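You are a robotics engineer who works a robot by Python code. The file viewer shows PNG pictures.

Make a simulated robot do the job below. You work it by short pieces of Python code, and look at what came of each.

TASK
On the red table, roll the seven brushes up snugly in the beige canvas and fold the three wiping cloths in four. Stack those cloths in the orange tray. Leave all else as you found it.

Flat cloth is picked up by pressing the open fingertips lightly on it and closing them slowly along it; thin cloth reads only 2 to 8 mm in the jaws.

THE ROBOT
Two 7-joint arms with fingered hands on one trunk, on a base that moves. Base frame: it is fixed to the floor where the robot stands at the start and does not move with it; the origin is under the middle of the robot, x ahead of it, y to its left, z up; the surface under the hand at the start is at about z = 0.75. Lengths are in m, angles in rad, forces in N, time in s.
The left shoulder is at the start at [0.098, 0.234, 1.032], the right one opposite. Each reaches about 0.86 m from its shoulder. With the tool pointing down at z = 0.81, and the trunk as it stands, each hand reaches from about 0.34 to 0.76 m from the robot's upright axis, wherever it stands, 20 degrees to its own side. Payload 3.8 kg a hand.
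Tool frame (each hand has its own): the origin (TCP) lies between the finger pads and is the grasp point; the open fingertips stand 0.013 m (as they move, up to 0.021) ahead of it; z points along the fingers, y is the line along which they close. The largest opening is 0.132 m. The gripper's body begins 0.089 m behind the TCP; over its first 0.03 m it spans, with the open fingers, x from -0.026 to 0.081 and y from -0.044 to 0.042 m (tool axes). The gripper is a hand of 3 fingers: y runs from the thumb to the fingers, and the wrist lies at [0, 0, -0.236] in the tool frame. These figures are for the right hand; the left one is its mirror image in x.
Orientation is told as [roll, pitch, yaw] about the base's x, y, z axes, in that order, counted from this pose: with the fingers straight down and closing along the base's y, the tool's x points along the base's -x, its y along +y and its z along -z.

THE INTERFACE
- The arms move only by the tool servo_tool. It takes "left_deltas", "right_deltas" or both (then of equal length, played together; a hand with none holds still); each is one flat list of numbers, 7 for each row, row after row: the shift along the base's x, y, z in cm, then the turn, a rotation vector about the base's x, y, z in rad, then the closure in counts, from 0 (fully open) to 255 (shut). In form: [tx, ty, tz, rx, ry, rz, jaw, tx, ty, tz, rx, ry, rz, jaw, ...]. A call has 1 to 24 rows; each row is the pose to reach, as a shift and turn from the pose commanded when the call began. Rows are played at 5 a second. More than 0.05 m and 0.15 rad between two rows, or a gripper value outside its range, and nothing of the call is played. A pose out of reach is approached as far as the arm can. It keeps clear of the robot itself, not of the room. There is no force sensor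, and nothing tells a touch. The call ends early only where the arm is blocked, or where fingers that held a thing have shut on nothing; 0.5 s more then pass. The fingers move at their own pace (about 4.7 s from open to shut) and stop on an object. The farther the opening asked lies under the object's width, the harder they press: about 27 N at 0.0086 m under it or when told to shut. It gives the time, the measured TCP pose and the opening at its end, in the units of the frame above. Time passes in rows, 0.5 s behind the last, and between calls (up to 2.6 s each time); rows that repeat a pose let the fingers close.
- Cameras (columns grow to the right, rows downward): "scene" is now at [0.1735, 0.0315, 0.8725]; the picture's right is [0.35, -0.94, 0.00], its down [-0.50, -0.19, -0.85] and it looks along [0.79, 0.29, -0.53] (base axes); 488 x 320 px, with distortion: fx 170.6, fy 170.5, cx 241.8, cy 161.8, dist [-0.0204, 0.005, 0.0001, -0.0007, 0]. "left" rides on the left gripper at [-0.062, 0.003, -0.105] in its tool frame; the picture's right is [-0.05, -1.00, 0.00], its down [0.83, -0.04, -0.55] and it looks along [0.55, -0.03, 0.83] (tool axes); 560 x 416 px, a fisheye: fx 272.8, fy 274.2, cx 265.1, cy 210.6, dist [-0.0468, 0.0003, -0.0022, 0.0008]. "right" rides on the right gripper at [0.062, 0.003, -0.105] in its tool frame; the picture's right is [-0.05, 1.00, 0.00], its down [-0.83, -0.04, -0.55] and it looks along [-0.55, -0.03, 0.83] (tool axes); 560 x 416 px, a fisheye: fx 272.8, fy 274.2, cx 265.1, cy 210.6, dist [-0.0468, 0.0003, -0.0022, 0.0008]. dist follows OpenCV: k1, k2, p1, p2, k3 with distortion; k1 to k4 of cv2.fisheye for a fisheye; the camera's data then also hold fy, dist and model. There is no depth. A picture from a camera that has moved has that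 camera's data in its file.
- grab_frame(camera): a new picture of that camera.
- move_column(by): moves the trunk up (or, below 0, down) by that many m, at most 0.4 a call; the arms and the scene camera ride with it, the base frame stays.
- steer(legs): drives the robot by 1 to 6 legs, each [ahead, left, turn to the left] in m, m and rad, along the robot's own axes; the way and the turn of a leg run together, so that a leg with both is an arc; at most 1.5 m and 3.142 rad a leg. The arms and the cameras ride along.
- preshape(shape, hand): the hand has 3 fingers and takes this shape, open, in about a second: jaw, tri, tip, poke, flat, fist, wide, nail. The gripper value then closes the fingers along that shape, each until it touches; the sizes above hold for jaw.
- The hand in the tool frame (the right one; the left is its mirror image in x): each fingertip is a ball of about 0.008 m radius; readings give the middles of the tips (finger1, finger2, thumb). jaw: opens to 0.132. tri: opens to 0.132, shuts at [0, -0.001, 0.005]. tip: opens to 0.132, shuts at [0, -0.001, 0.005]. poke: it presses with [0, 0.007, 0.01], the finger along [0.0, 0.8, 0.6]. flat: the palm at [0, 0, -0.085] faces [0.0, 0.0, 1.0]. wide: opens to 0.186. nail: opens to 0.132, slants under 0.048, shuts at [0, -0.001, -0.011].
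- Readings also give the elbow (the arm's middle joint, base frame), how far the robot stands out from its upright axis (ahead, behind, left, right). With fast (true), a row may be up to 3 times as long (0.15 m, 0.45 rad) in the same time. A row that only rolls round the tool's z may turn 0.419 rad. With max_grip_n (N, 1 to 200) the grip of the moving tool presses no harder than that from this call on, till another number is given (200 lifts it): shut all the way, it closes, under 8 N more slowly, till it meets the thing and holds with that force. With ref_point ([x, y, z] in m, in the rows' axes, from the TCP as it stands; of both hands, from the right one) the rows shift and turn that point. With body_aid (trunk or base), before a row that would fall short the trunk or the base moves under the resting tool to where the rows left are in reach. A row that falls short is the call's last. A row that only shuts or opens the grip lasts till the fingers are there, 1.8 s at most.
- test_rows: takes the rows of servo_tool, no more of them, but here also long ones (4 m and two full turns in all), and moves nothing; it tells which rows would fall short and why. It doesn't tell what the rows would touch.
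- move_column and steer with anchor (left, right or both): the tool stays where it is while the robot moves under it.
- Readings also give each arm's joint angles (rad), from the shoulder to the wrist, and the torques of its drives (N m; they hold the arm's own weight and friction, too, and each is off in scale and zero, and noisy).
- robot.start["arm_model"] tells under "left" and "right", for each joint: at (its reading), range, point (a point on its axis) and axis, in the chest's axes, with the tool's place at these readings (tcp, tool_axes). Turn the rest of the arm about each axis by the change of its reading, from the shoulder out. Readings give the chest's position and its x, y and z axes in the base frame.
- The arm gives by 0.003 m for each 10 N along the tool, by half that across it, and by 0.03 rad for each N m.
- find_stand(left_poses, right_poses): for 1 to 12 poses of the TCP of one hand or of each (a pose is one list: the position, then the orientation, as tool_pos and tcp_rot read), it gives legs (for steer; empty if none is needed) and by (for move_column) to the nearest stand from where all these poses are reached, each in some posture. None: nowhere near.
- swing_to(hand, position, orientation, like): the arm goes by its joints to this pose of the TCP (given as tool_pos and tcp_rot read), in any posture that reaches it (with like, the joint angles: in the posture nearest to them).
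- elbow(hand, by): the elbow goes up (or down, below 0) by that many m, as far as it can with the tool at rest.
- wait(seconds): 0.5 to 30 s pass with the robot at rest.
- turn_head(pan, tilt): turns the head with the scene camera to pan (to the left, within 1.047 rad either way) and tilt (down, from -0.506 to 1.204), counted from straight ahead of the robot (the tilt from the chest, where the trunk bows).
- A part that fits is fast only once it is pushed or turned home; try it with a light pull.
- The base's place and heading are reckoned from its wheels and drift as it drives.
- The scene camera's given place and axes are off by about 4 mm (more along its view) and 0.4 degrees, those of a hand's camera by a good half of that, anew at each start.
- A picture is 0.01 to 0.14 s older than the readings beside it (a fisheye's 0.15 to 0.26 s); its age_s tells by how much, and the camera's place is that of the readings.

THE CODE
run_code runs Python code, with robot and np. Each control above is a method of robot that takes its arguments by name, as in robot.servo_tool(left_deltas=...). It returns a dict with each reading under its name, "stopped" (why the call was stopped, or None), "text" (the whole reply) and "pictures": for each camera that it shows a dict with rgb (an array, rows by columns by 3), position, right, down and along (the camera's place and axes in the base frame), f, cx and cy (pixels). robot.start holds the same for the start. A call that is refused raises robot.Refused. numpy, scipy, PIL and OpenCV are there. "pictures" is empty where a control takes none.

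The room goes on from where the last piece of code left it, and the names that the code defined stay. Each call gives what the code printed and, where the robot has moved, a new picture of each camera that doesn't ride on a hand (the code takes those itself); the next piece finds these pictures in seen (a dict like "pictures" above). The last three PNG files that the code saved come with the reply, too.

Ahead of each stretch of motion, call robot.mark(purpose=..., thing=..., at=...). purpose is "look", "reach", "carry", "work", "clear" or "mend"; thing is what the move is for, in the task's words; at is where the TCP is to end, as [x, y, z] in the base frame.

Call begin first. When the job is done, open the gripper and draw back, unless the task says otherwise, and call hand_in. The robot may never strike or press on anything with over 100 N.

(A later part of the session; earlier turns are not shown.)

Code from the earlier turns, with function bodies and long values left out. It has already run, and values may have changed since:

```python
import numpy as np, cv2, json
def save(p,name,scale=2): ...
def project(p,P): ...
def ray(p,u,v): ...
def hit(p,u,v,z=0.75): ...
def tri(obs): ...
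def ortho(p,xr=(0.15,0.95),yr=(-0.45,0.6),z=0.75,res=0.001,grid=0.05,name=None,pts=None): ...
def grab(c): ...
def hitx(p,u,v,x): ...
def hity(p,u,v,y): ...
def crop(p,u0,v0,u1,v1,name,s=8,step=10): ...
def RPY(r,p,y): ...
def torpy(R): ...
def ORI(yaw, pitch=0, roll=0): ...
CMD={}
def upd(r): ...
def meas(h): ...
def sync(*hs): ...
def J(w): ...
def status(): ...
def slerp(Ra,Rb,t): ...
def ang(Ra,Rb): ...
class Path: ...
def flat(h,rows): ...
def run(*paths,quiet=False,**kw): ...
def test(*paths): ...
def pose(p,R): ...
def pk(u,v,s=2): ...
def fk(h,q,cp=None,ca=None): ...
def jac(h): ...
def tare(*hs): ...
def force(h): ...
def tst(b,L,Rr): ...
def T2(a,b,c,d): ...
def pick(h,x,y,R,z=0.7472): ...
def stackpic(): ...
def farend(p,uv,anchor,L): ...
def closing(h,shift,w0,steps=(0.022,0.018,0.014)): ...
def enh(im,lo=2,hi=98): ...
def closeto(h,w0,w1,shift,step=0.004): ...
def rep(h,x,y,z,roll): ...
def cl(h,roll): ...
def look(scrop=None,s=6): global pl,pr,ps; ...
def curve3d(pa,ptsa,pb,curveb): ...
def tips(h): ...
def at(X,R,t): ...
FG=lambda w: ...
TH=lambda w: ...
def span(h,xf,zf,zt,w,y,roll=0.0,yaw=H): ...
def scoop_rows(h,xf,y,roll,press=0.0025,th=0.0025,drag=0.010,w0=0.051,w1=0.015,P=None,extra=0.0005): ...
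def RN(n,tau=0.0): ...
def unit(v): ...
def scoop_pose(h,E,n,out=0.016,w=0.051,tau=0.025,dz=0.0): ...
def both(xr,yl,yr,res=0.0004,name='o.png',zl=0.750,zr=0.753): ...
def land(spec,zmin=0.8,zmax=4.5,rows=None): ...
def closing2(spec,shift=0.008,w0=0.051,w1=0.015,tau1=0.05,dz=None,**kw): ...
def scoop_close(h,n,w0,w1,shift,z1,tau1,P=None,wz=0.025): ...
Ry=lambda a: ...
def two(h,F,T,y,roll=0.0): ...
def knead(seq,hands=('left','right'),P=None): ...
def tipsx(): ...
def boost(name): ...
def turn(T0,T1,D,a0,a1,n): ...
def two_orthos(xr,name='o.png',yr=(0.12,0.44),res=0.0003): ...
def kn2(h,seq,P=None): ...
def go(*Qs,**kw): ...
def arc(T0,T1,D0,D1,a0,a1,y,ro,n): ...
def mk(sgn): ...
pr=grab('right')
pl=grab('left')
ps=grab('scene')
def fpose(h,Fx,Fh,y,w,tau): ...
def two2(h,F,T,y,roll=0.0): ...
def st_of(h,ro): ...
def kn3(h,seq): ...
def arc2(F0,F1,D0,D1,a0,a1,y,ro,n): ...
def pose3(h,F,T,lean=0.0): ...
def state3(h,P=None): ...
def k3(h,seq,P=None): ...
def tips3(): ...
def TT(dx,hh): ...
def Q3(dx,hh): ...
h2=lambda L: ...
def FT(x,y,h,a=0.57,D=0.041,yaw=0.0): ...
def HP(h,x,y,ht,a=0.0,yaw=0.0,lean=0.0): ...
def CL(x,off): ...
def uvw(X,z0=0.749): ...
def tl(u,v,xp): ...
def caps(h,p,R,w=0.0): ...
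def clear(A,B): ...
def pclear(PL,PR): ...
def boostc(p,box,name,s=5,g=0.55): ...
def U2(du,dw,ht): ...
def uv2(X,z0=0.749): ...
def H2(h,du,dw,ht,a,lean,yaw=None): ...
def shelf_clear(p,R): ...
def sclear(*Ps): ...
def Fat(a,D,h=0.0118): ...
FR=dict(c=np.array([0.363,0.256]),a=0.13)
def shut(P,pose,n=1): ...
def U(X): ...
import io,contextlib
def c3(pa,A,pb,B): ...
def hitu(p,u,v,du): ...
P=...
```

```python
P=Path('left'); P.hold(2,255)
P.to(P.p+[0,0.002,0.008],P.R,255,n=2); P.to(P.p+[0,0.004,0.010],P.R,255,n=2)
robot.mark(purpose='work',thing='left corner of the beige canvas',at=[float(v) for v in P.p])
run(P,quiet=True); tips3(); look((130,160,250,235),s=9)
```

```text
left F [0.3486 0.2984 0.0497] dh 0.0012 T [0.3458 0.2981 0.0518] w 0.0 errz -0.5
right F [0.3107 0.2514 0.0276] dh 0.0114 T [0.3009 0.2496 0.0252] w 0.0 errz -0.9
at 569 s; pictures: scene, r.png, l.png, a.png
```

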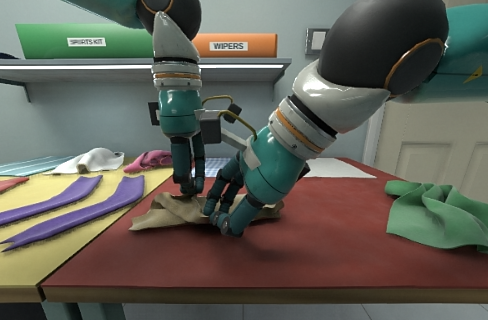

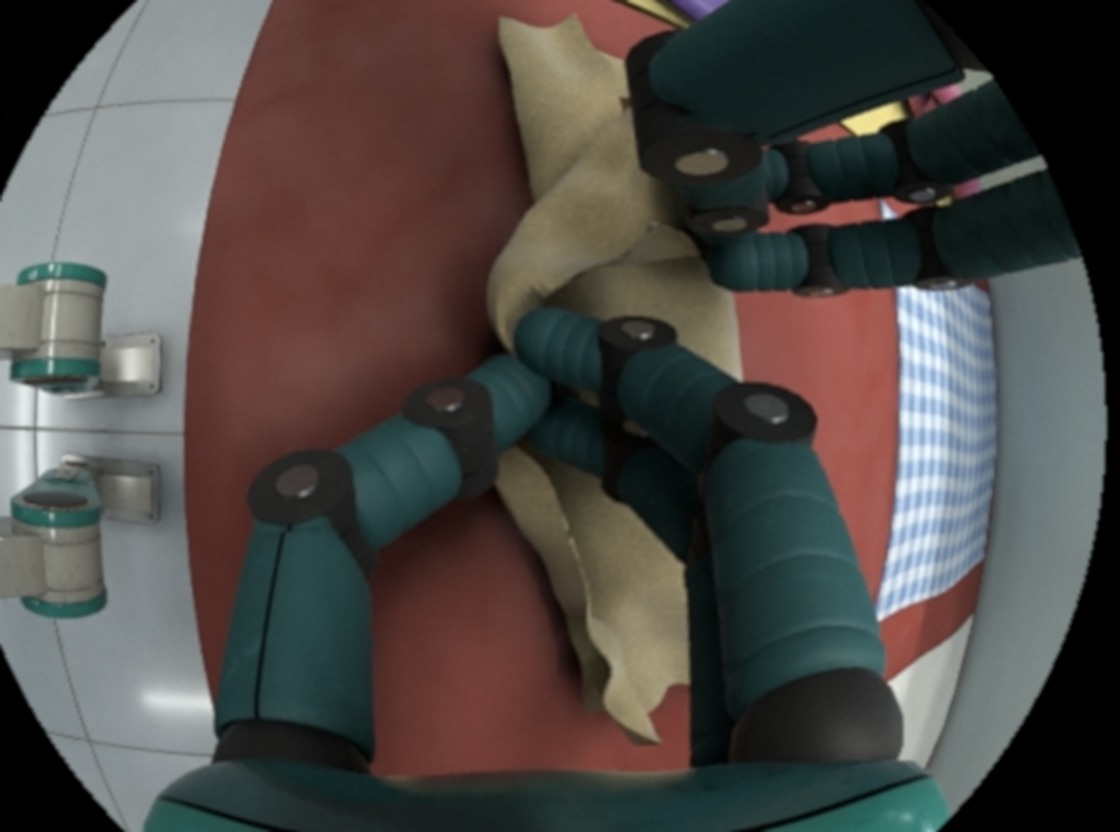

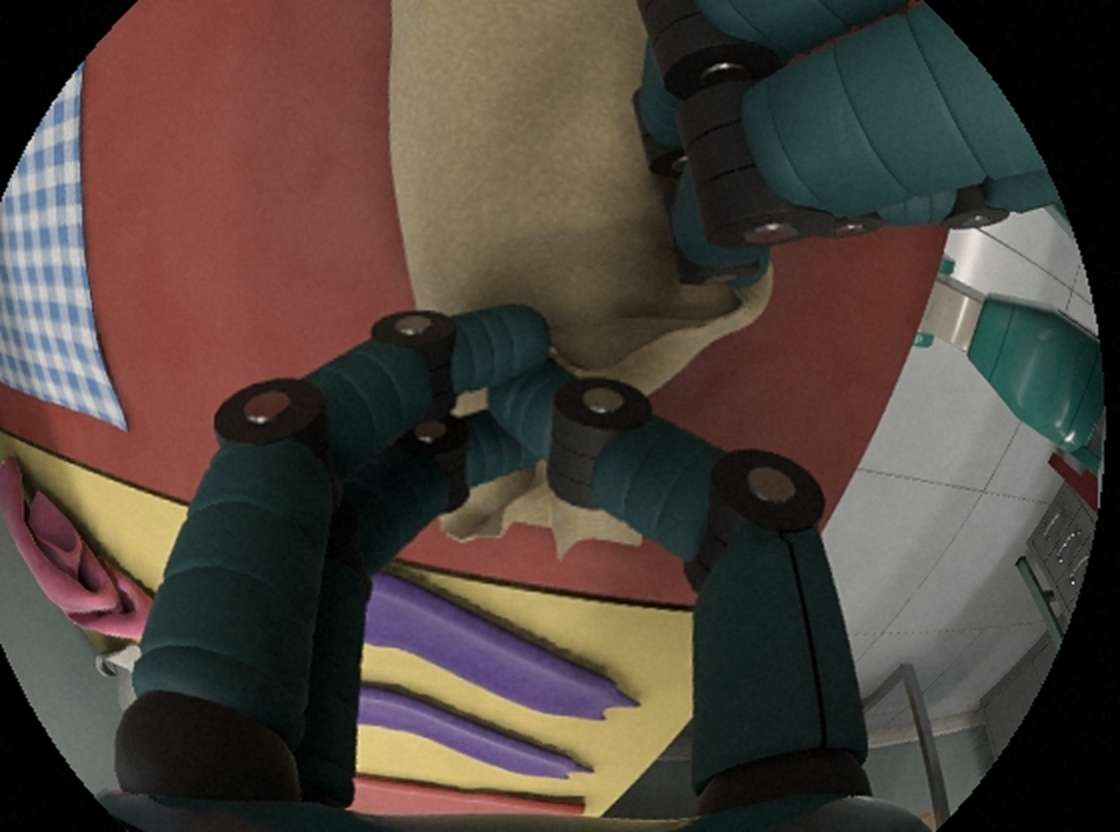

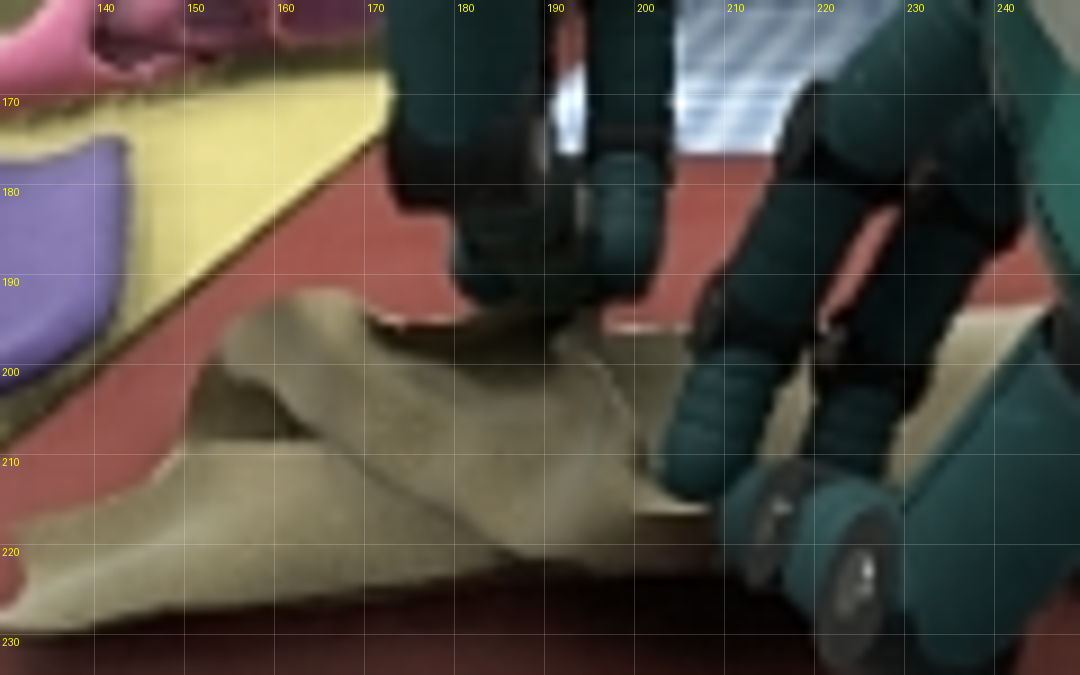

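```python
s=state3('left'); print(U(np.r_[(s[0:2]+s[3:5])/2,0.749+(s[2]+s[5])/2]), s)
P=Path('left')
for q in [(-0.020,0.055,0.063,-0.05),(-0.030,0.070,0.070,-0.05),(-0.044,0.086,0.068,-0.05),(-0.058,0.098,0.057,-0.05),(-0.069,0.105,0.042,-0.05),(-0.076,0.108,0.028,-0.05)]:
    shut(P,H2('left',q[0],q[1],q[2],q[3],-0.05,0.08),2)
print(pclear(P,Path('right').hold(1))); r=test(P)
if 'every row' in r['text']:
    robot.mark(purpose='work',thing='left corner of the beige canvas',at=[float(v) for v in P.p])
    run(P,quiet=True); tips3(); look((90,160,260,260),s=7)
```

```text
[-0.012, 0.045, 0.048] [ 0.35406748  0.29952291  0.04794363  0.33703201  0.29857806  0.04755637
 -0.02005044]
(0.0104, 11, 11)
every row is in reach
left fingertips at the last pose, as now bent (base frame): [[0.279, 0.34, 0.777], [0.275, 0.364, 0.777], [0.274, 0.352, 0.779]]
left F [0.276  0.3507 0.0303] dh 0.0004 T [0.2736 0.351  0.0324] w 0.0 errz -0.2
right F [0.3103 0.2526 0.0276] dh 0.0115 T [0.3005 0.2509 0.0251] w 0.0 errz -1.0
at 572 s; pictures: scene, r.png, l.png, a.png
```

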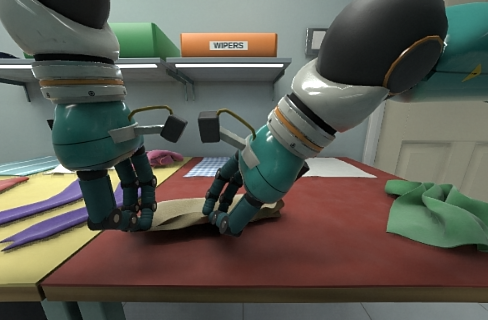

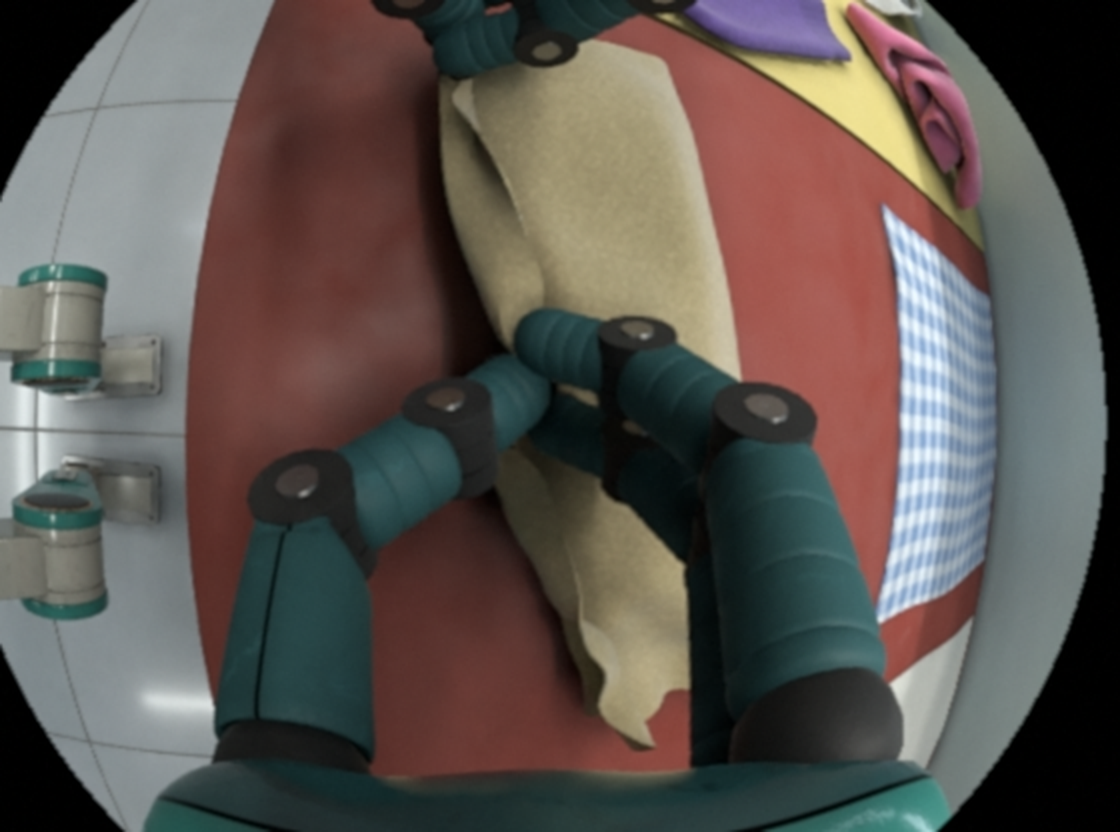

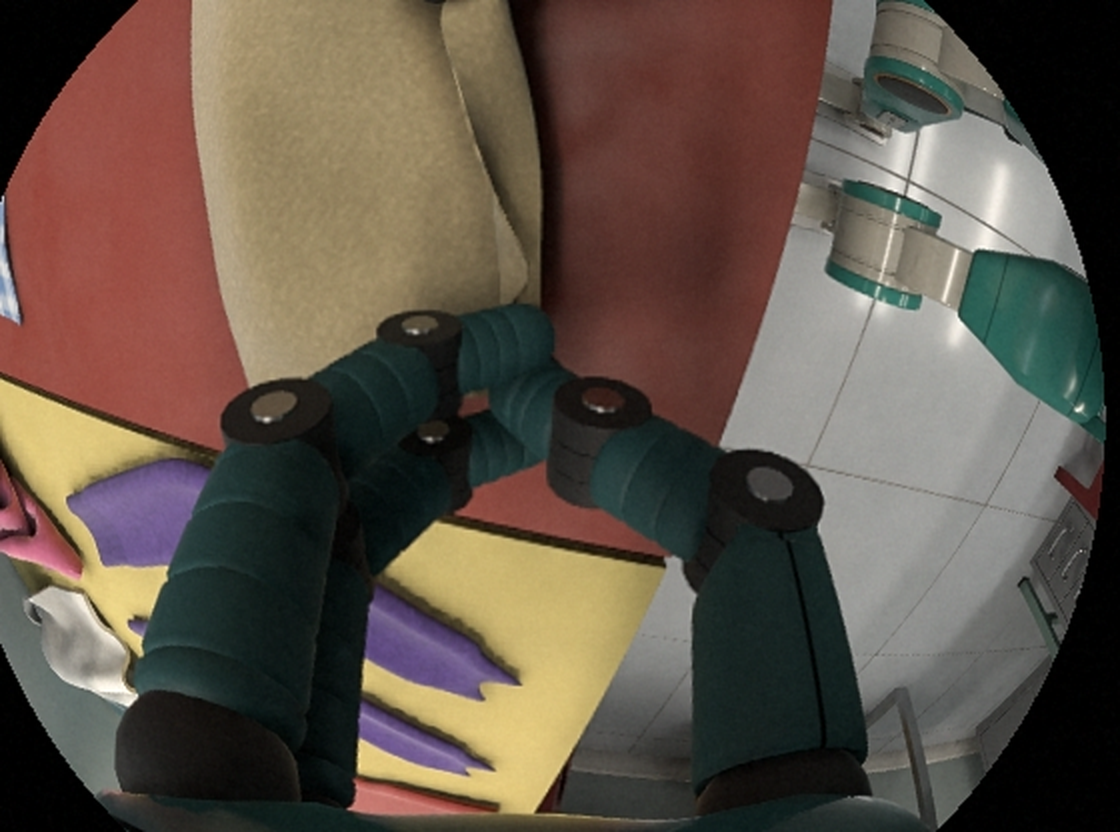

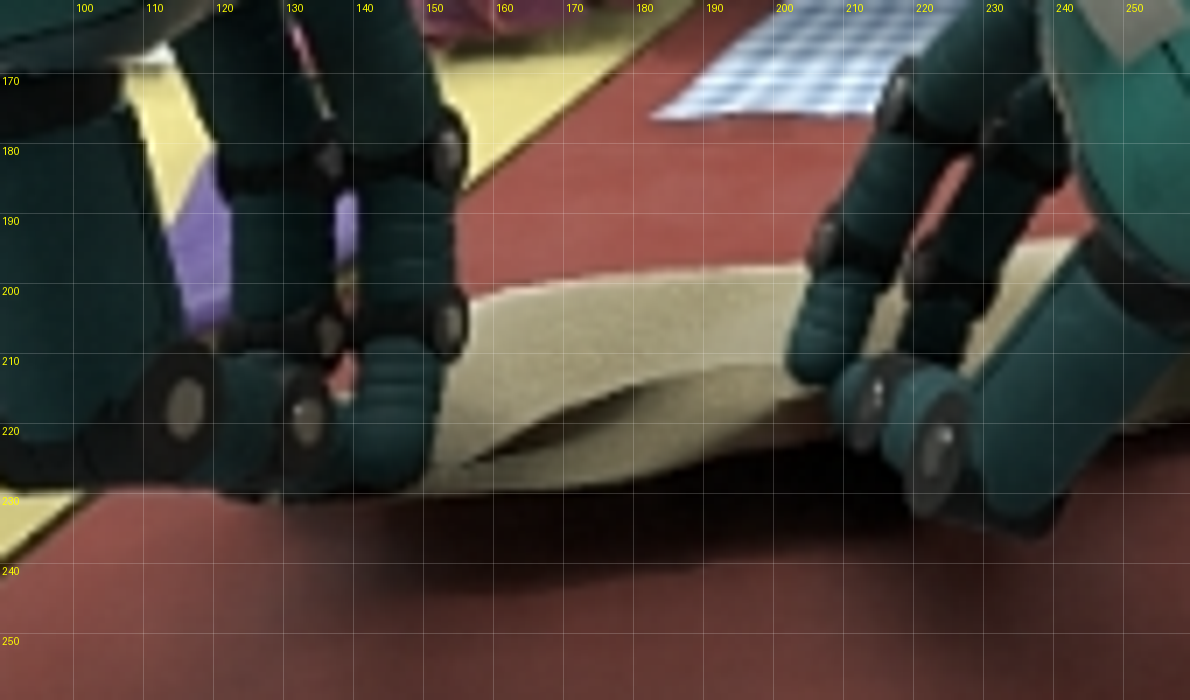

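```python
PR=Path('right')
shut(PR,H2('right',-0.060,0.004,0.020,-0.25,0.40,0.13),2)
s=state3('right',PR); F=uv2(s[0:3],0);T=uv2(s[3:6],0); print(F,T,s[6])
k3('right',[(U2(F[0]-0.002,F[1],F[2]-0.003),U2(T[0]-0.016,T[1],T[2]+0.003),0.36,3),
            (U2(F[0]-0.022,F[1],F[2]+0.000),U2(T[0]-0.040,T[1],T[2]+0.008),0.33,3),
            (U2(F[0]-0.028,F[1]-0.006,F[2]+0.030),U2(T[0]-0.052,T[1]-0.006,T[2]+0.038),0.30,3),
            (U2(-0.035,-0.040,0.080),U2(-0.088,-0.040,0.083),0.20,3),
            (U2(0.000,-0.075,0.080),U2(-0.055,-0.075,0.083),0.10,3)],PR)
PL=Path('left'); shut(PL,H2('left',-0.077,0.108,0.018,-0.05,-0.05,0.08),3)
print(pclear(PL,PR),sclear(PR)); r=test(PL.hold(len(PR.rows)-3),PR)
if 'every row' in r['text']:
    robot.mark(purpose='reach',thing='right corner of the beige canvas',at=[float(v) for v in PR.p])
    run(PL,PR,quiet=True); tips3(); look((130,160,300,260),s=7)
```

```text
[-0.0517  0.004   0.0221] [-0.0683  0.004   0.0179] 0.43238878322363666
(-0.0079, 11, 11) 0.1855
every row is in reach
left fingertips at the last pose, as now bent (base frame): [[0.277, 0.34, 0.767], [0.273, 0.364, 0.767], [0.273, 0.352, 0.769]]
right fingertips at the last pose, as now bent (base frame): [[0.349, 0.189, 0.833], [0.353, 0.166, 0.829], [0.342, 0.176, 0.834]]
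Traceback (most recent call last):
  File "code294", line 13, in <module>
    run(PL,PR,quiet=True); tips3(); look((130,160,300,260),s=7)
    ~~~^^^^^^^^^^^^^^^^^^
  File "code6", line 53, in run
    r=robot.servo_tool(**args,**kw); upd(r)
Refused: row 3 steps farther than a row can; nothing moved
at 572 s; pictures: scene
```

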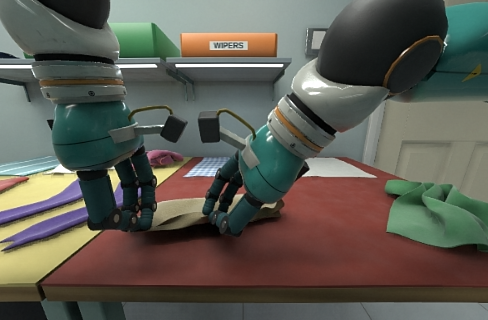

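```python
from scipy.spatial.transform import Rotation as Rot
def steps(P):
    prev=CMD[P.h]; m=[0,0]
    for q in P.rows:
        m[0]=max(m[0],np.linalg.norm(q[0]-prev[0])); m[1]=max(m[1],Rot.from_matrix(q[1]@prev[1].T).magnitude()); prev=q
    return np.round(m,3)
def go(*Ps,purpose=None,thing=None,minc=0.005,dry=False,shelf=True,**kw):
    n=max(len(P.rows) for P in Ps)
    for P in Ps: P.hold(n-len(P.rows))
    d={P.h:P for P in Ps}
    pc=pclear(d.get('left') or Path('left').hold(1),d.get('right') or Path('right').hold(1)); sc=sclear(*Ps); st=[steps(P) for P in Ps]
    with contextlib.redirect_stdout(io.StringIO()): r=test(*Ps)
    ok='every row' in r['text']
    print('hands',pc,'shelf',sc,'steps',st,'rows',n,'reach',ok)
    if not ok: print(r['text'][:900])
    if not(ok and pc[0]>minc and (sc>0.004 or not shelf) and all(s[0]<=0.0499 and s[1]<=0.1499 for s in st)) or dry:
        print('NOT RUN'); return False
    if purpose: robot.mark(purpose=purpose,thing=thing,at=[float(v) for v in Ps[0].p])
    run(*Ps,quiet=True,**kw); tips3(); return True
PR=Path('right')
shut(PR,H2('right',-0.060,0.004,0.021,-0.20,0.47,0.13),2)
s=state3('right',PR); F=uv2(s[0:3],0);T=uv2(s[3:6],0); print(F,T,s[6])
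k3('right',[(U2(F[0]-0.002,F[1],F[2]-0.003),U2(T[0]-0.016,T[1],T[2]-0.002),0.48,3),
            (U2(F[0]-0.022,F[1],F[2]+0.000),U2(T[0]-0.040,T[1],T[2]+0.003),0.48,3),
            (U2(F[0]-0.028,F[1]-0.010,F[2]+0.030),U2(T[0]-0.052,T[1]-0.010,T[2]+0.035),0.45,3),
            (U2(-0.035,-0.045,0.080),U2(-0.088,-0.045,0.083),0.30,3),
            (U2(0.000,-0.075,0.080),U2(-0.055,-0.075,0.083),0.12,3)],PR)
PL=Path('left'); shut(PL,H2('left',-0.077,0.108,0.018,-0.05,-0.14,0.08),3)
if go(PR,PL,purpose='reach',thing='right corner of the beige canvas'): look((130,160,300,260),s=7)
```

```text
[-0.0516  0.004   0.0227] [-0.0684  0.004   0.0193] 0.4947658755122523
hands (0.0069, 11, 11) shelf 0.1849 steps [array([0.02 , 0.094]), array([0.003, 0.03 ])] rows 17 reach True
left F [0.2745 0.3518 0.0194] dh 0.0025 T [0.2739 0.3527 0.0217] w 0.0 errz -0.6
right F [0.3733 0.1791 0.0791] dh 0.0018 T [0.3186 0.1722 0.0816] w 0.0358 errz -1.1
at 576 s; pictures: scene, r.png, l.png, a.png
```

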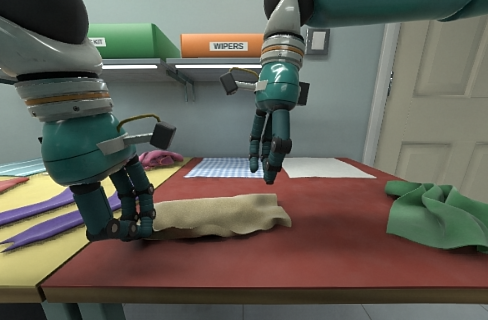

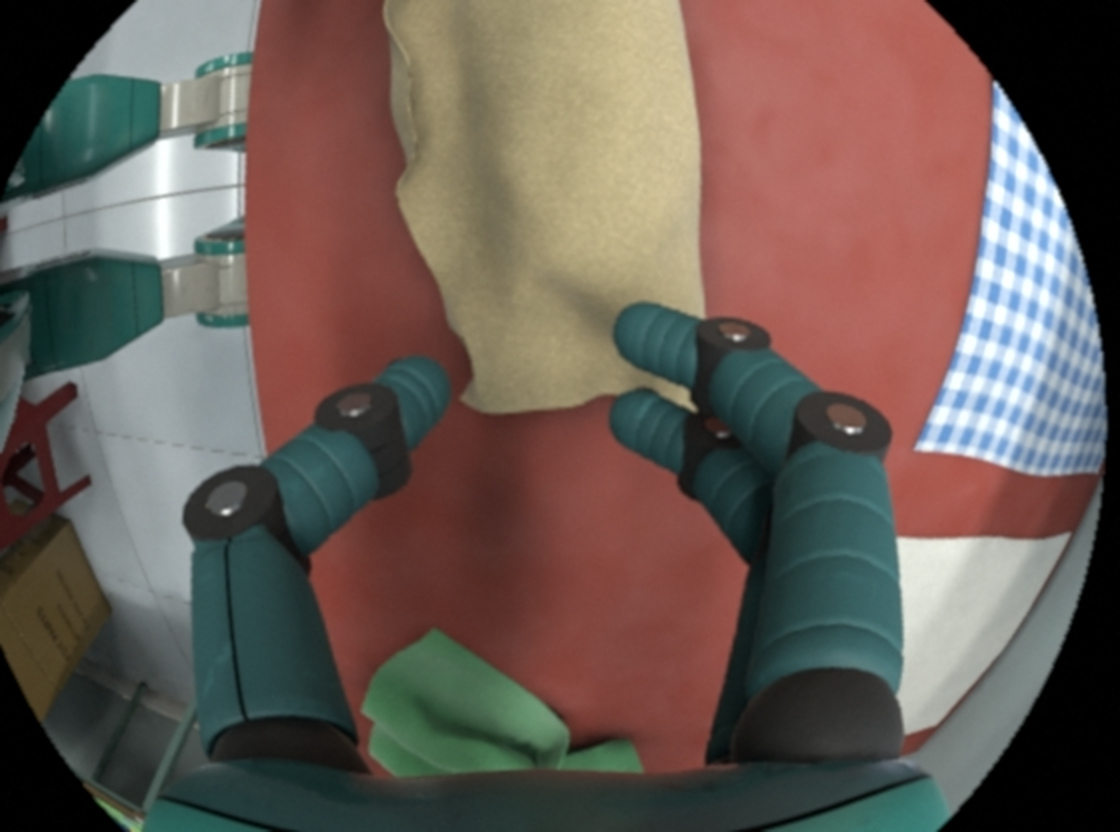

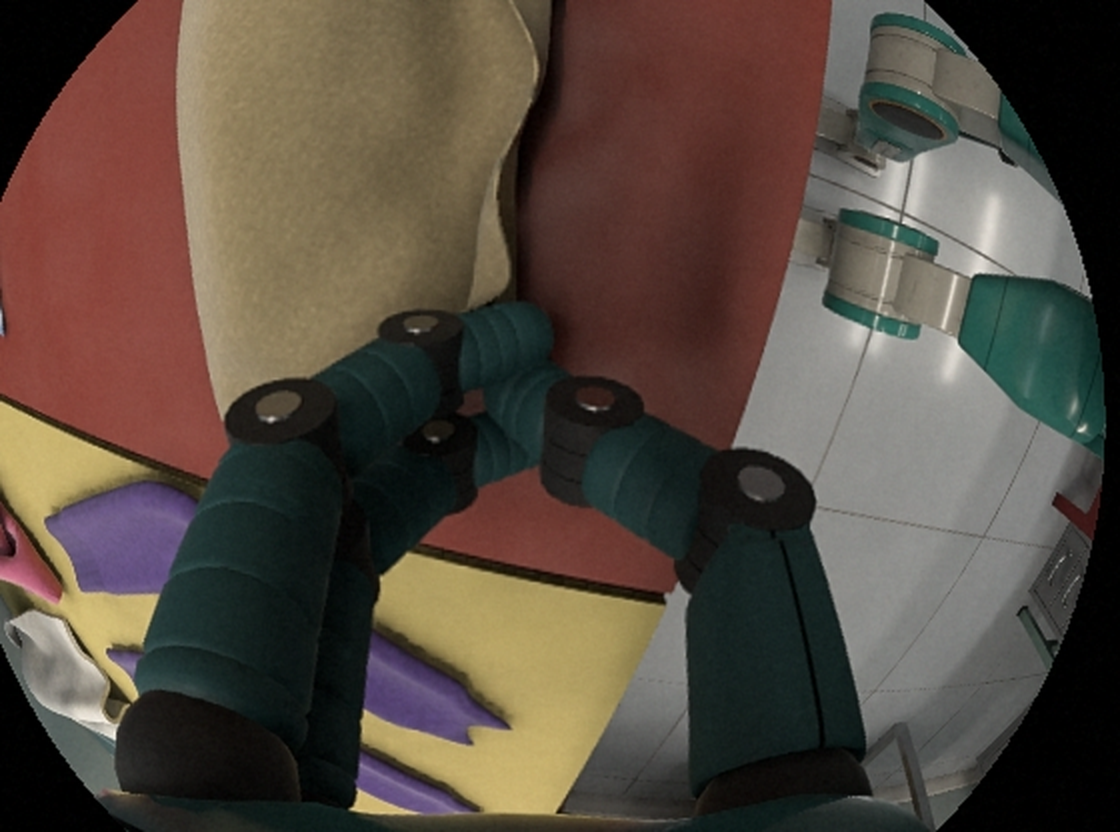

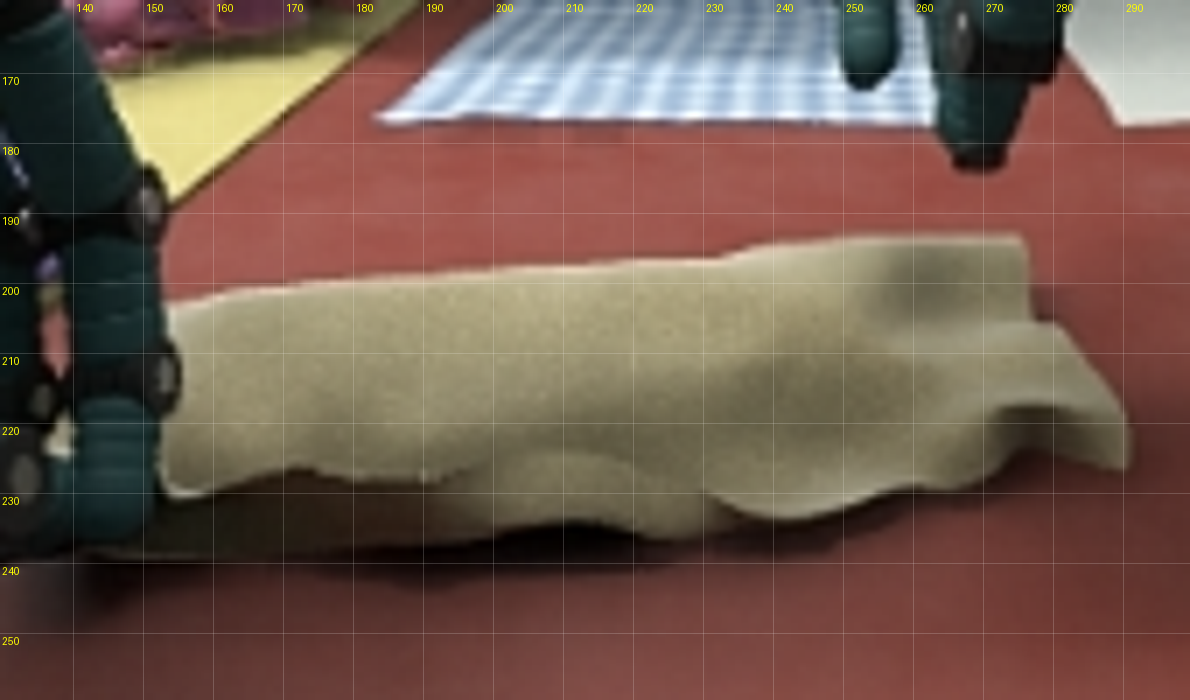

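```python
ortho(pr,xr=(0.25,0.43),yr=(0.11,0.40),z=0.762,res=0.0003,grid=0.02,name='o1.png')
ortho(pl,xr=(0.25,0.43),yr=(0.11,0.40),z=0.762,res=0.0003,grid=0.02,name='o2.png')
print('frontR',[U(hit(pr,*q,0.765)) for q in h2([(682,5),(695,100),(701,200),(704,300),(692,405)])])
print('frontL',[U(hit(pl,*q,0.762)) for q in h2([(181,5),(177,100),(185,230),(222,420)])])
print('tailS',[U(hit(ps,*q,0.754)) for q in [(150,238.5),(190,238),(226,236.5),(242,233.5),(262,229.5),(290,226)]])
print('tailR',[U(hit(pr,*q,0.756)) for q in h2([(387,10),(392,100),(398,190),(440,300),(470,360),(461,400),(520,413),(610,397)])])
for du in (-0.01,0.0,0.01): print(du,[U(hitu(ps,u,v,du)) for u,v in [(160,201),(200,198),(230,196.5),(260,193)]])
```

```text
frontR [[0.027, 0.031, 0.016], [0.029, -0.005, 0.016], [0.03, -0.041, 0.016], [0.032, -0.076, 0.016], [0.03, -0.117, 0.016]]
frontL [[0.028, -0.007, 0.013], [0.026, 0.026, 0.013], [0.023, 0.066, 0.013], [0.019, 0.124, 0.013]]
tailS [[-0.068, 0.093, 0.005], [-0.074, 0.039, 0.005], [-0.077, -0.009, 0.005], [-0.073, -0.032, 0.005], [-0.068, -0.062, 0.005], [-0.066, -0.106, 0.005]]
tailR [[-0.075, 0.038, 0.007], [-0.075, 0.001, 0.007], [-0.075, -0.034, 0.007], [-0.063, -0.076, 0.007], [-0.054, -0.1, 0.007], [-0.059, -0.117, 0.007], [-0.036, -0.123, 0.007], [-0.001, -0.117, 0.007]]
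-0.01 [[-0.01, 0.095, 0.031], [-0.01, 0.031, 0.033], [-0.01, -0.02, 0.032], [-0.01, -0.072, 0.036]]
0.0 [[-0.0, 0.099, 0.026], [-0.0, 0.032, 0.028], [-0.0, -0.02, 0.028], [-0.0, -0.075, 0.031]]
0.01 [[0.01, 0.103, 0.021], [0.01, 0.033, 0.023], [0.01, -0.021, 0.023], [0.01, -0.077, 0.026]]
at 576 s; pictures: o1.png, o2.png
```

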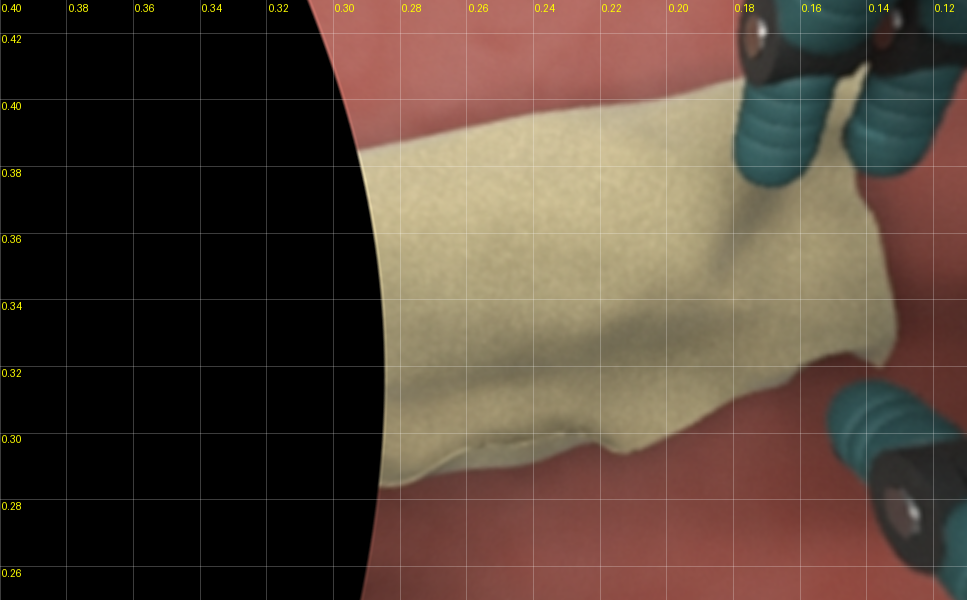

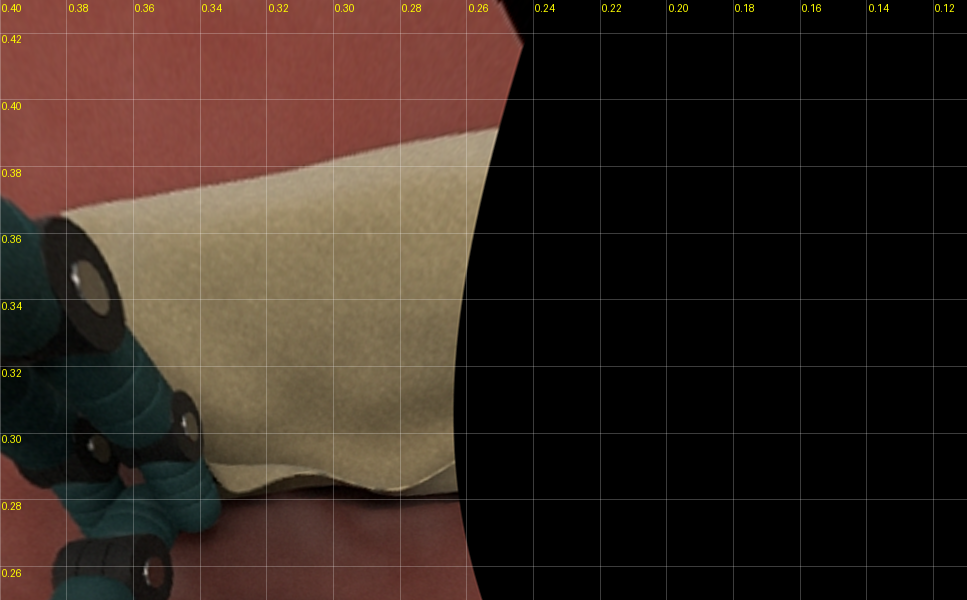

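```python
c=U2(-0.006,0.005,0); FR['c']=np.array(c[:2]); FR['a']=0.19; print(FR)
print('left pinch',U(np.r_[tips('left').mean(0)[:2],0.76]))
PR=k3('right',[(U2(0.036,-0.050,0.060),U2(-0.048,-0.050,0.060),0.10,5),(U2(0.047,-0.036,0.036),U2(-0.040,-0.036,0.034),0.08,2),(U2(0.048,-0.035,0.022),U2(-0.043,-0.035,0.021),0.08,2),(U2(0.047,-0.035,0.0095),U2(-0.045,-0.035,0.0115),0.08,3)])
if go(PR,purpose='reach',thing='beige canvas with the brushes',max_grip_n=5): look((130,160,300,260),s=7)
```

```text
{'c': array([0.35640246, 0.26018   ]), 'a': 0.19}
left pinch [-0.063, 0.106, 0.011]
hands (0.0536, 11, 11) shelf 0.1765 steps [array([0.015, 0.021])] rows 12 reach True
left F [0.2746 0.3519 0.0195] dh 0.0025 T [0.274  0.3528 0.0218] w 0.0 errz -0.5
right F [0.4088 0.2331 0.0085] dh 0.0005 T [0.3203 0.2157 0.0089] w 0.0751 errz -1.0
at 579 s; pictures: scene, r.png, l.png, a.png
```

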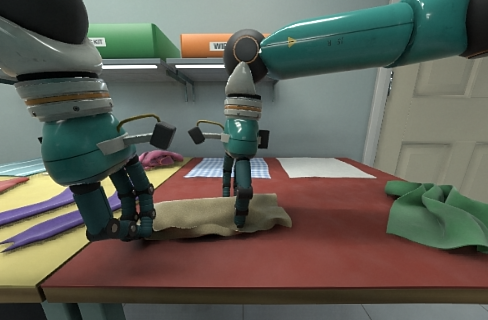

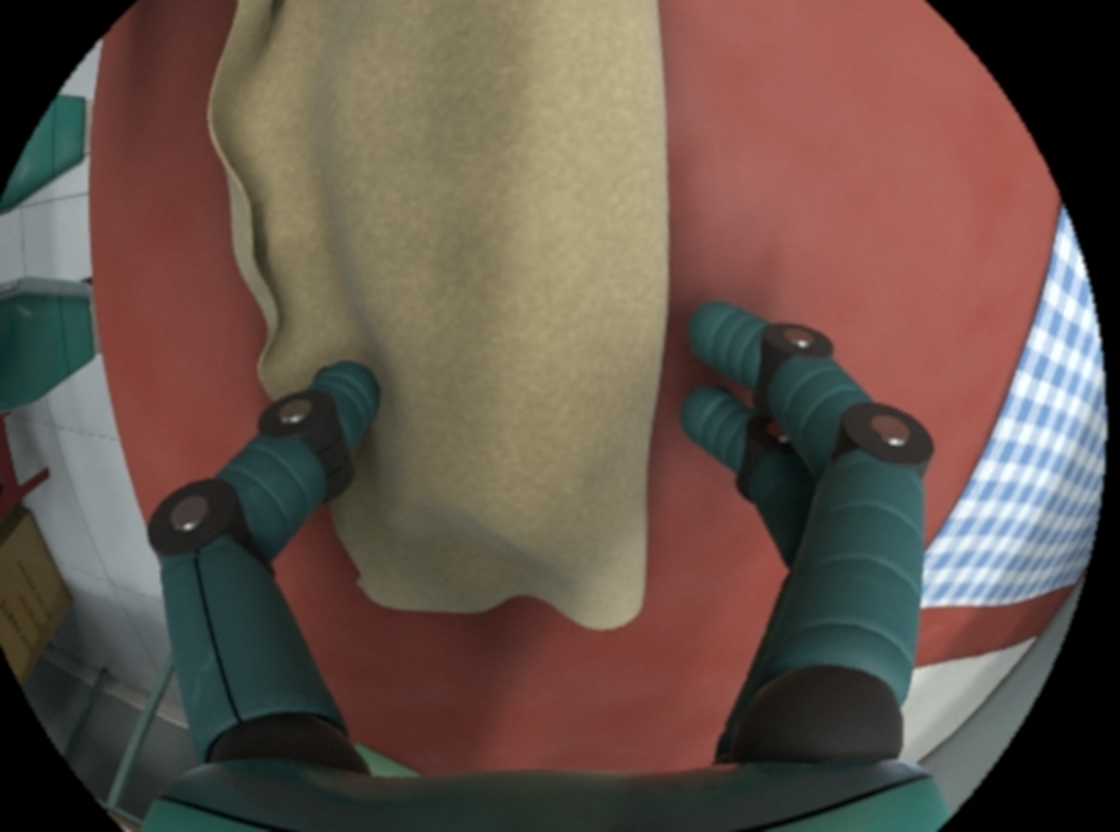

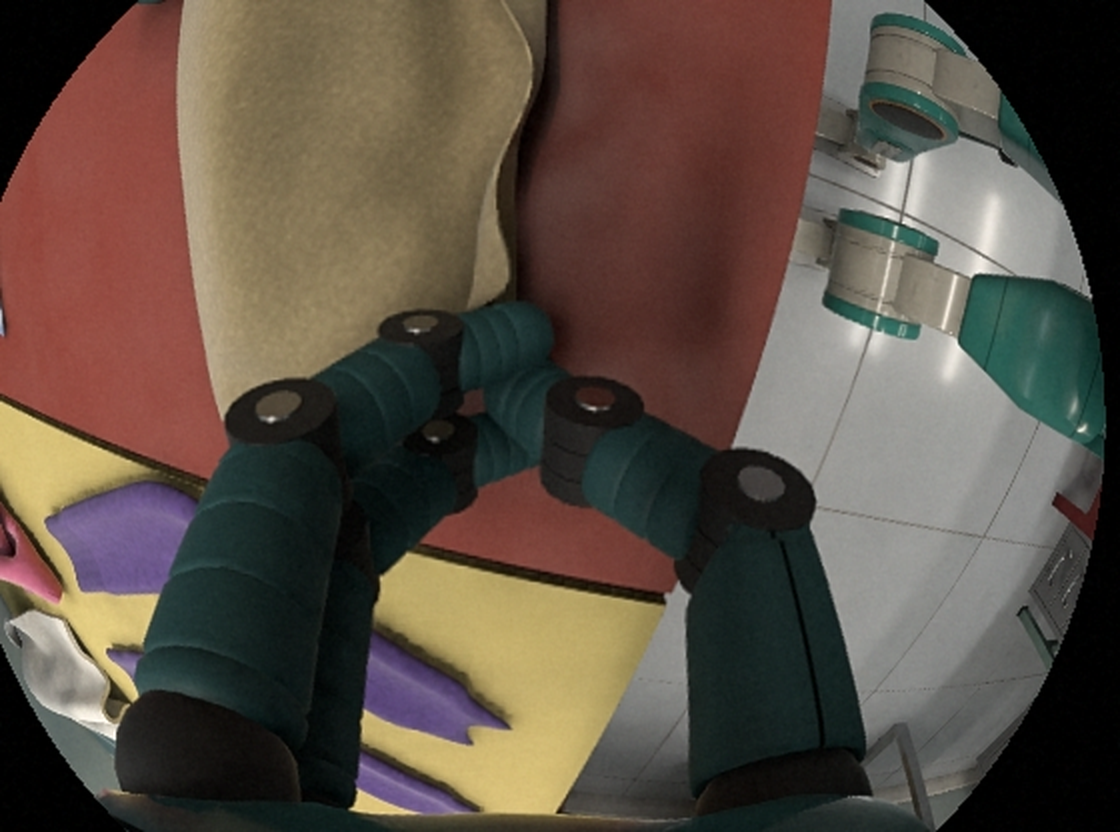

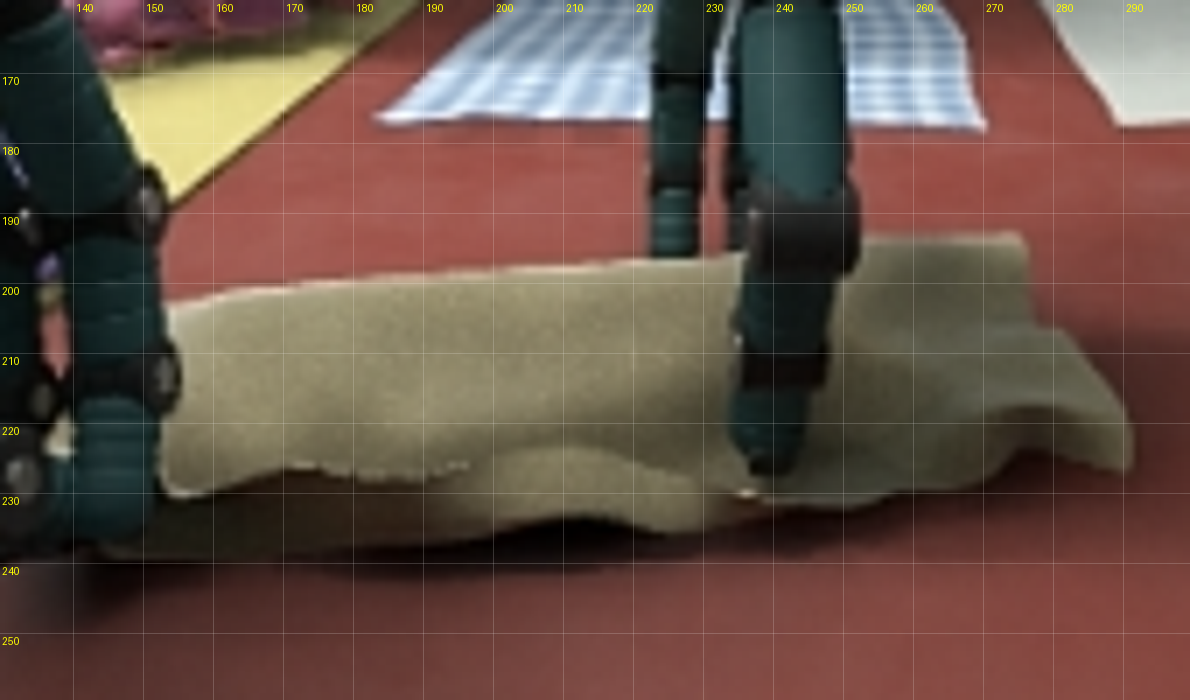

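```python
PR=k3('right',[(U2(0.038,-0.035,0.0095),U2(-0.044,-0.035,0.012),0.08,2),(U2(0.021,-0.035,0.015),U2(-0.042,-0.035,0.012),0.08,6)]); PR.hold(1)
if go(PR,purpose='work',thing='beige canvas with the brushes'): look((130,160,300,260),s=7)
```

```text
hands (0.0374, 11, 11) shelf 0.1777 steps [array([0.002, 0.017])] rows 9 reach True
left F [0.2746 0.3519 0.0195] dh 0.0025 T [0.274  0.3528 0.0218] w 0.0 errz -0.5
right F [0.385  0.2277 0.0146] dh 0.0018 T [0.3226 0.2149 0.012 ] w 0.0482 errz -0.5
at 581 s; pictures: scene, r.png, l.png, a.png
```

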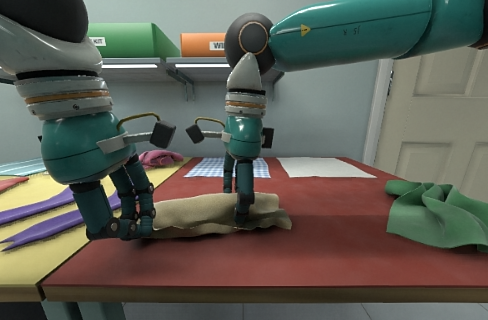

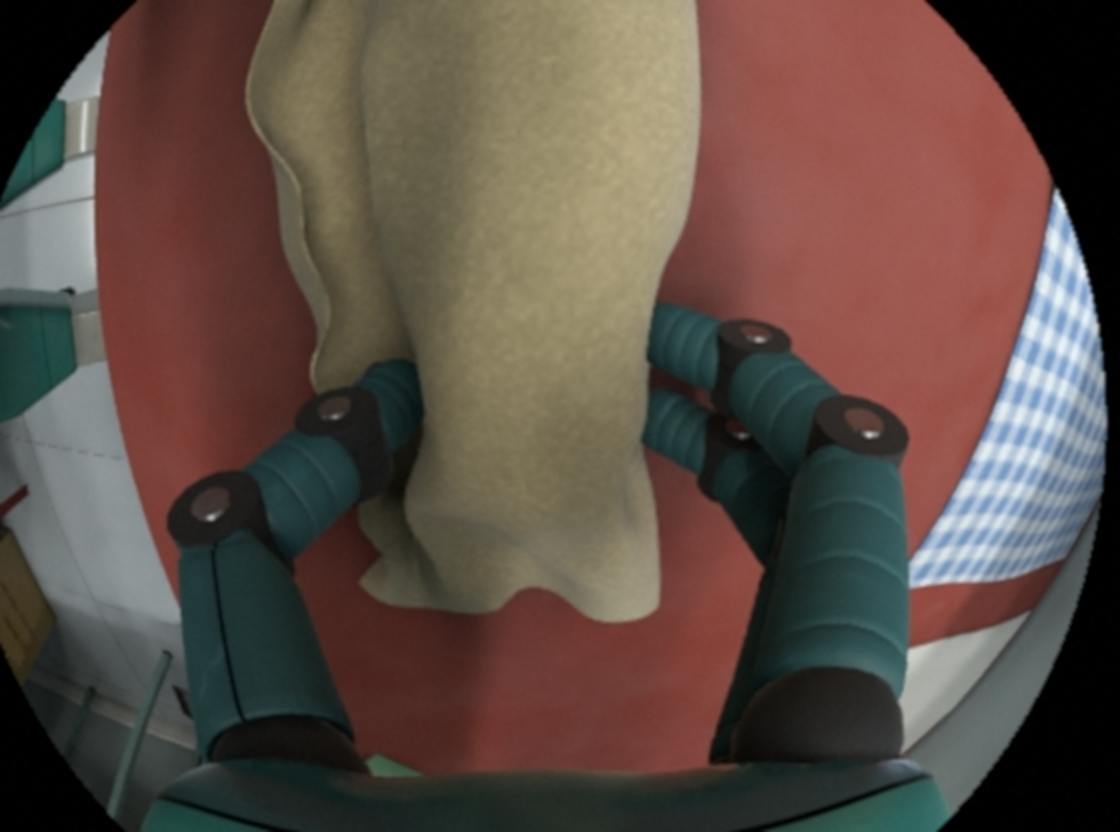

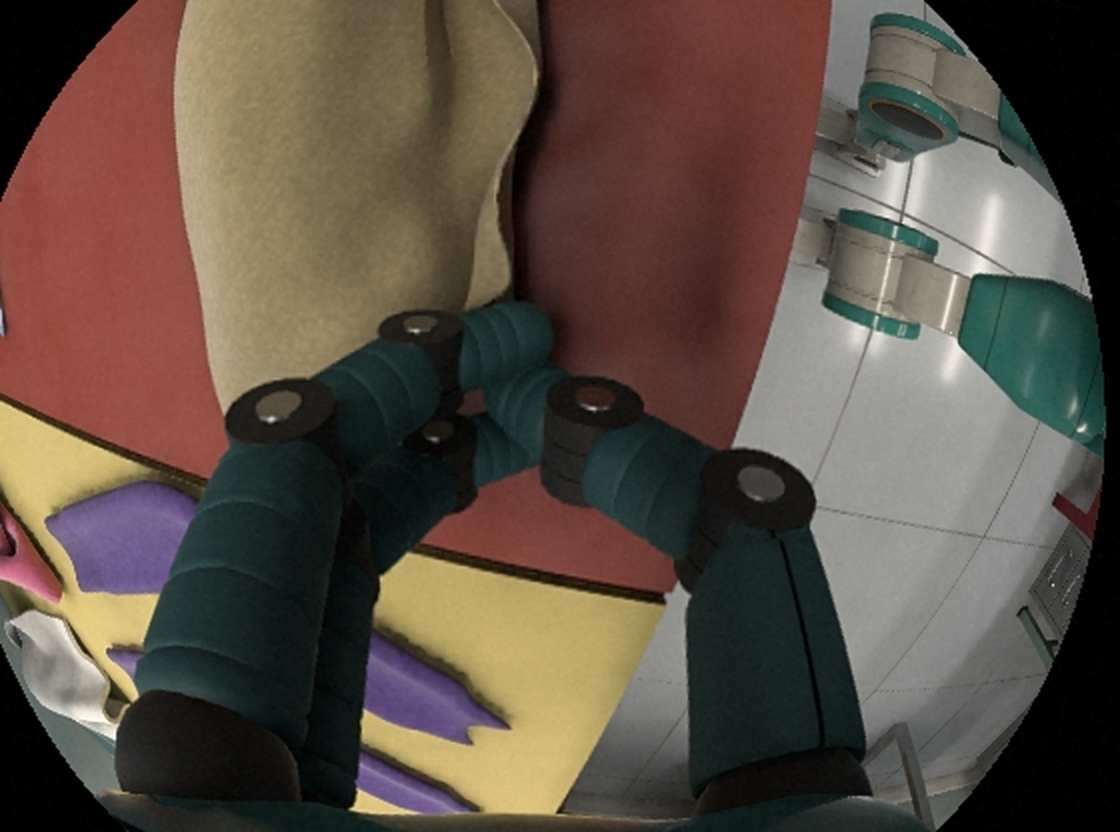

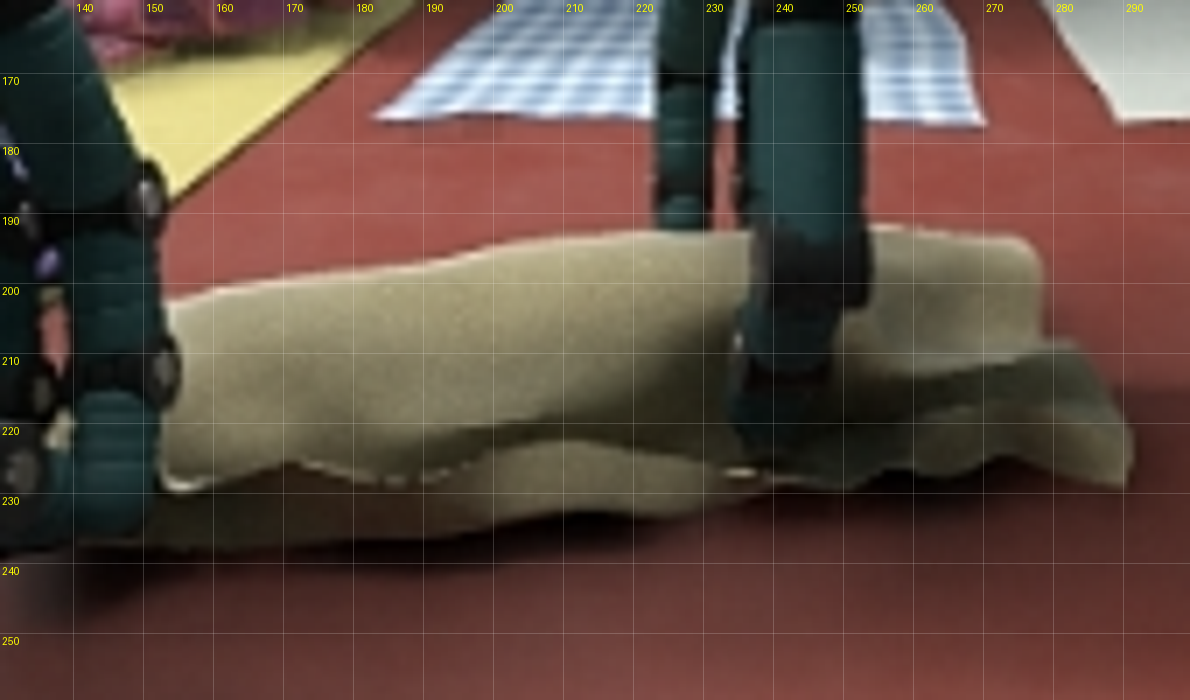

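```python
s=state3('left'); m=(s[0:3]+s[3:6])/2; q=uv2(m,0); print(q,s[6])
PL=Path('left'); shut(PL,H2('left',q[0]-0.016,q[1]-0.002,0.015,0.08,-0.12,0.10),5)
if go(PL,purpose='work',thing='beige canvas with the brushes'): look((130,160,300,260),s=7)
```

```text
[-0.0647  0.1071  0.018 ] -0.14094836518932735
hands (0.0339, 11, 11) shelf 0.2911 steps [array([0.003, 0.027])] rows 5 reach True
left F [0.2594 0.3466 0.0167] dh 0.0013 T [0.2591 0.3475 0.0191] w 0.0 errz -0.1
right F [0.3844 0.2276 0.0146] dh 0.0016 T [0.3227 0.215  0.0121] w 0.0477 errz -0.4
at 586 s; pictures: scene, r.png, l.png, a.png
```

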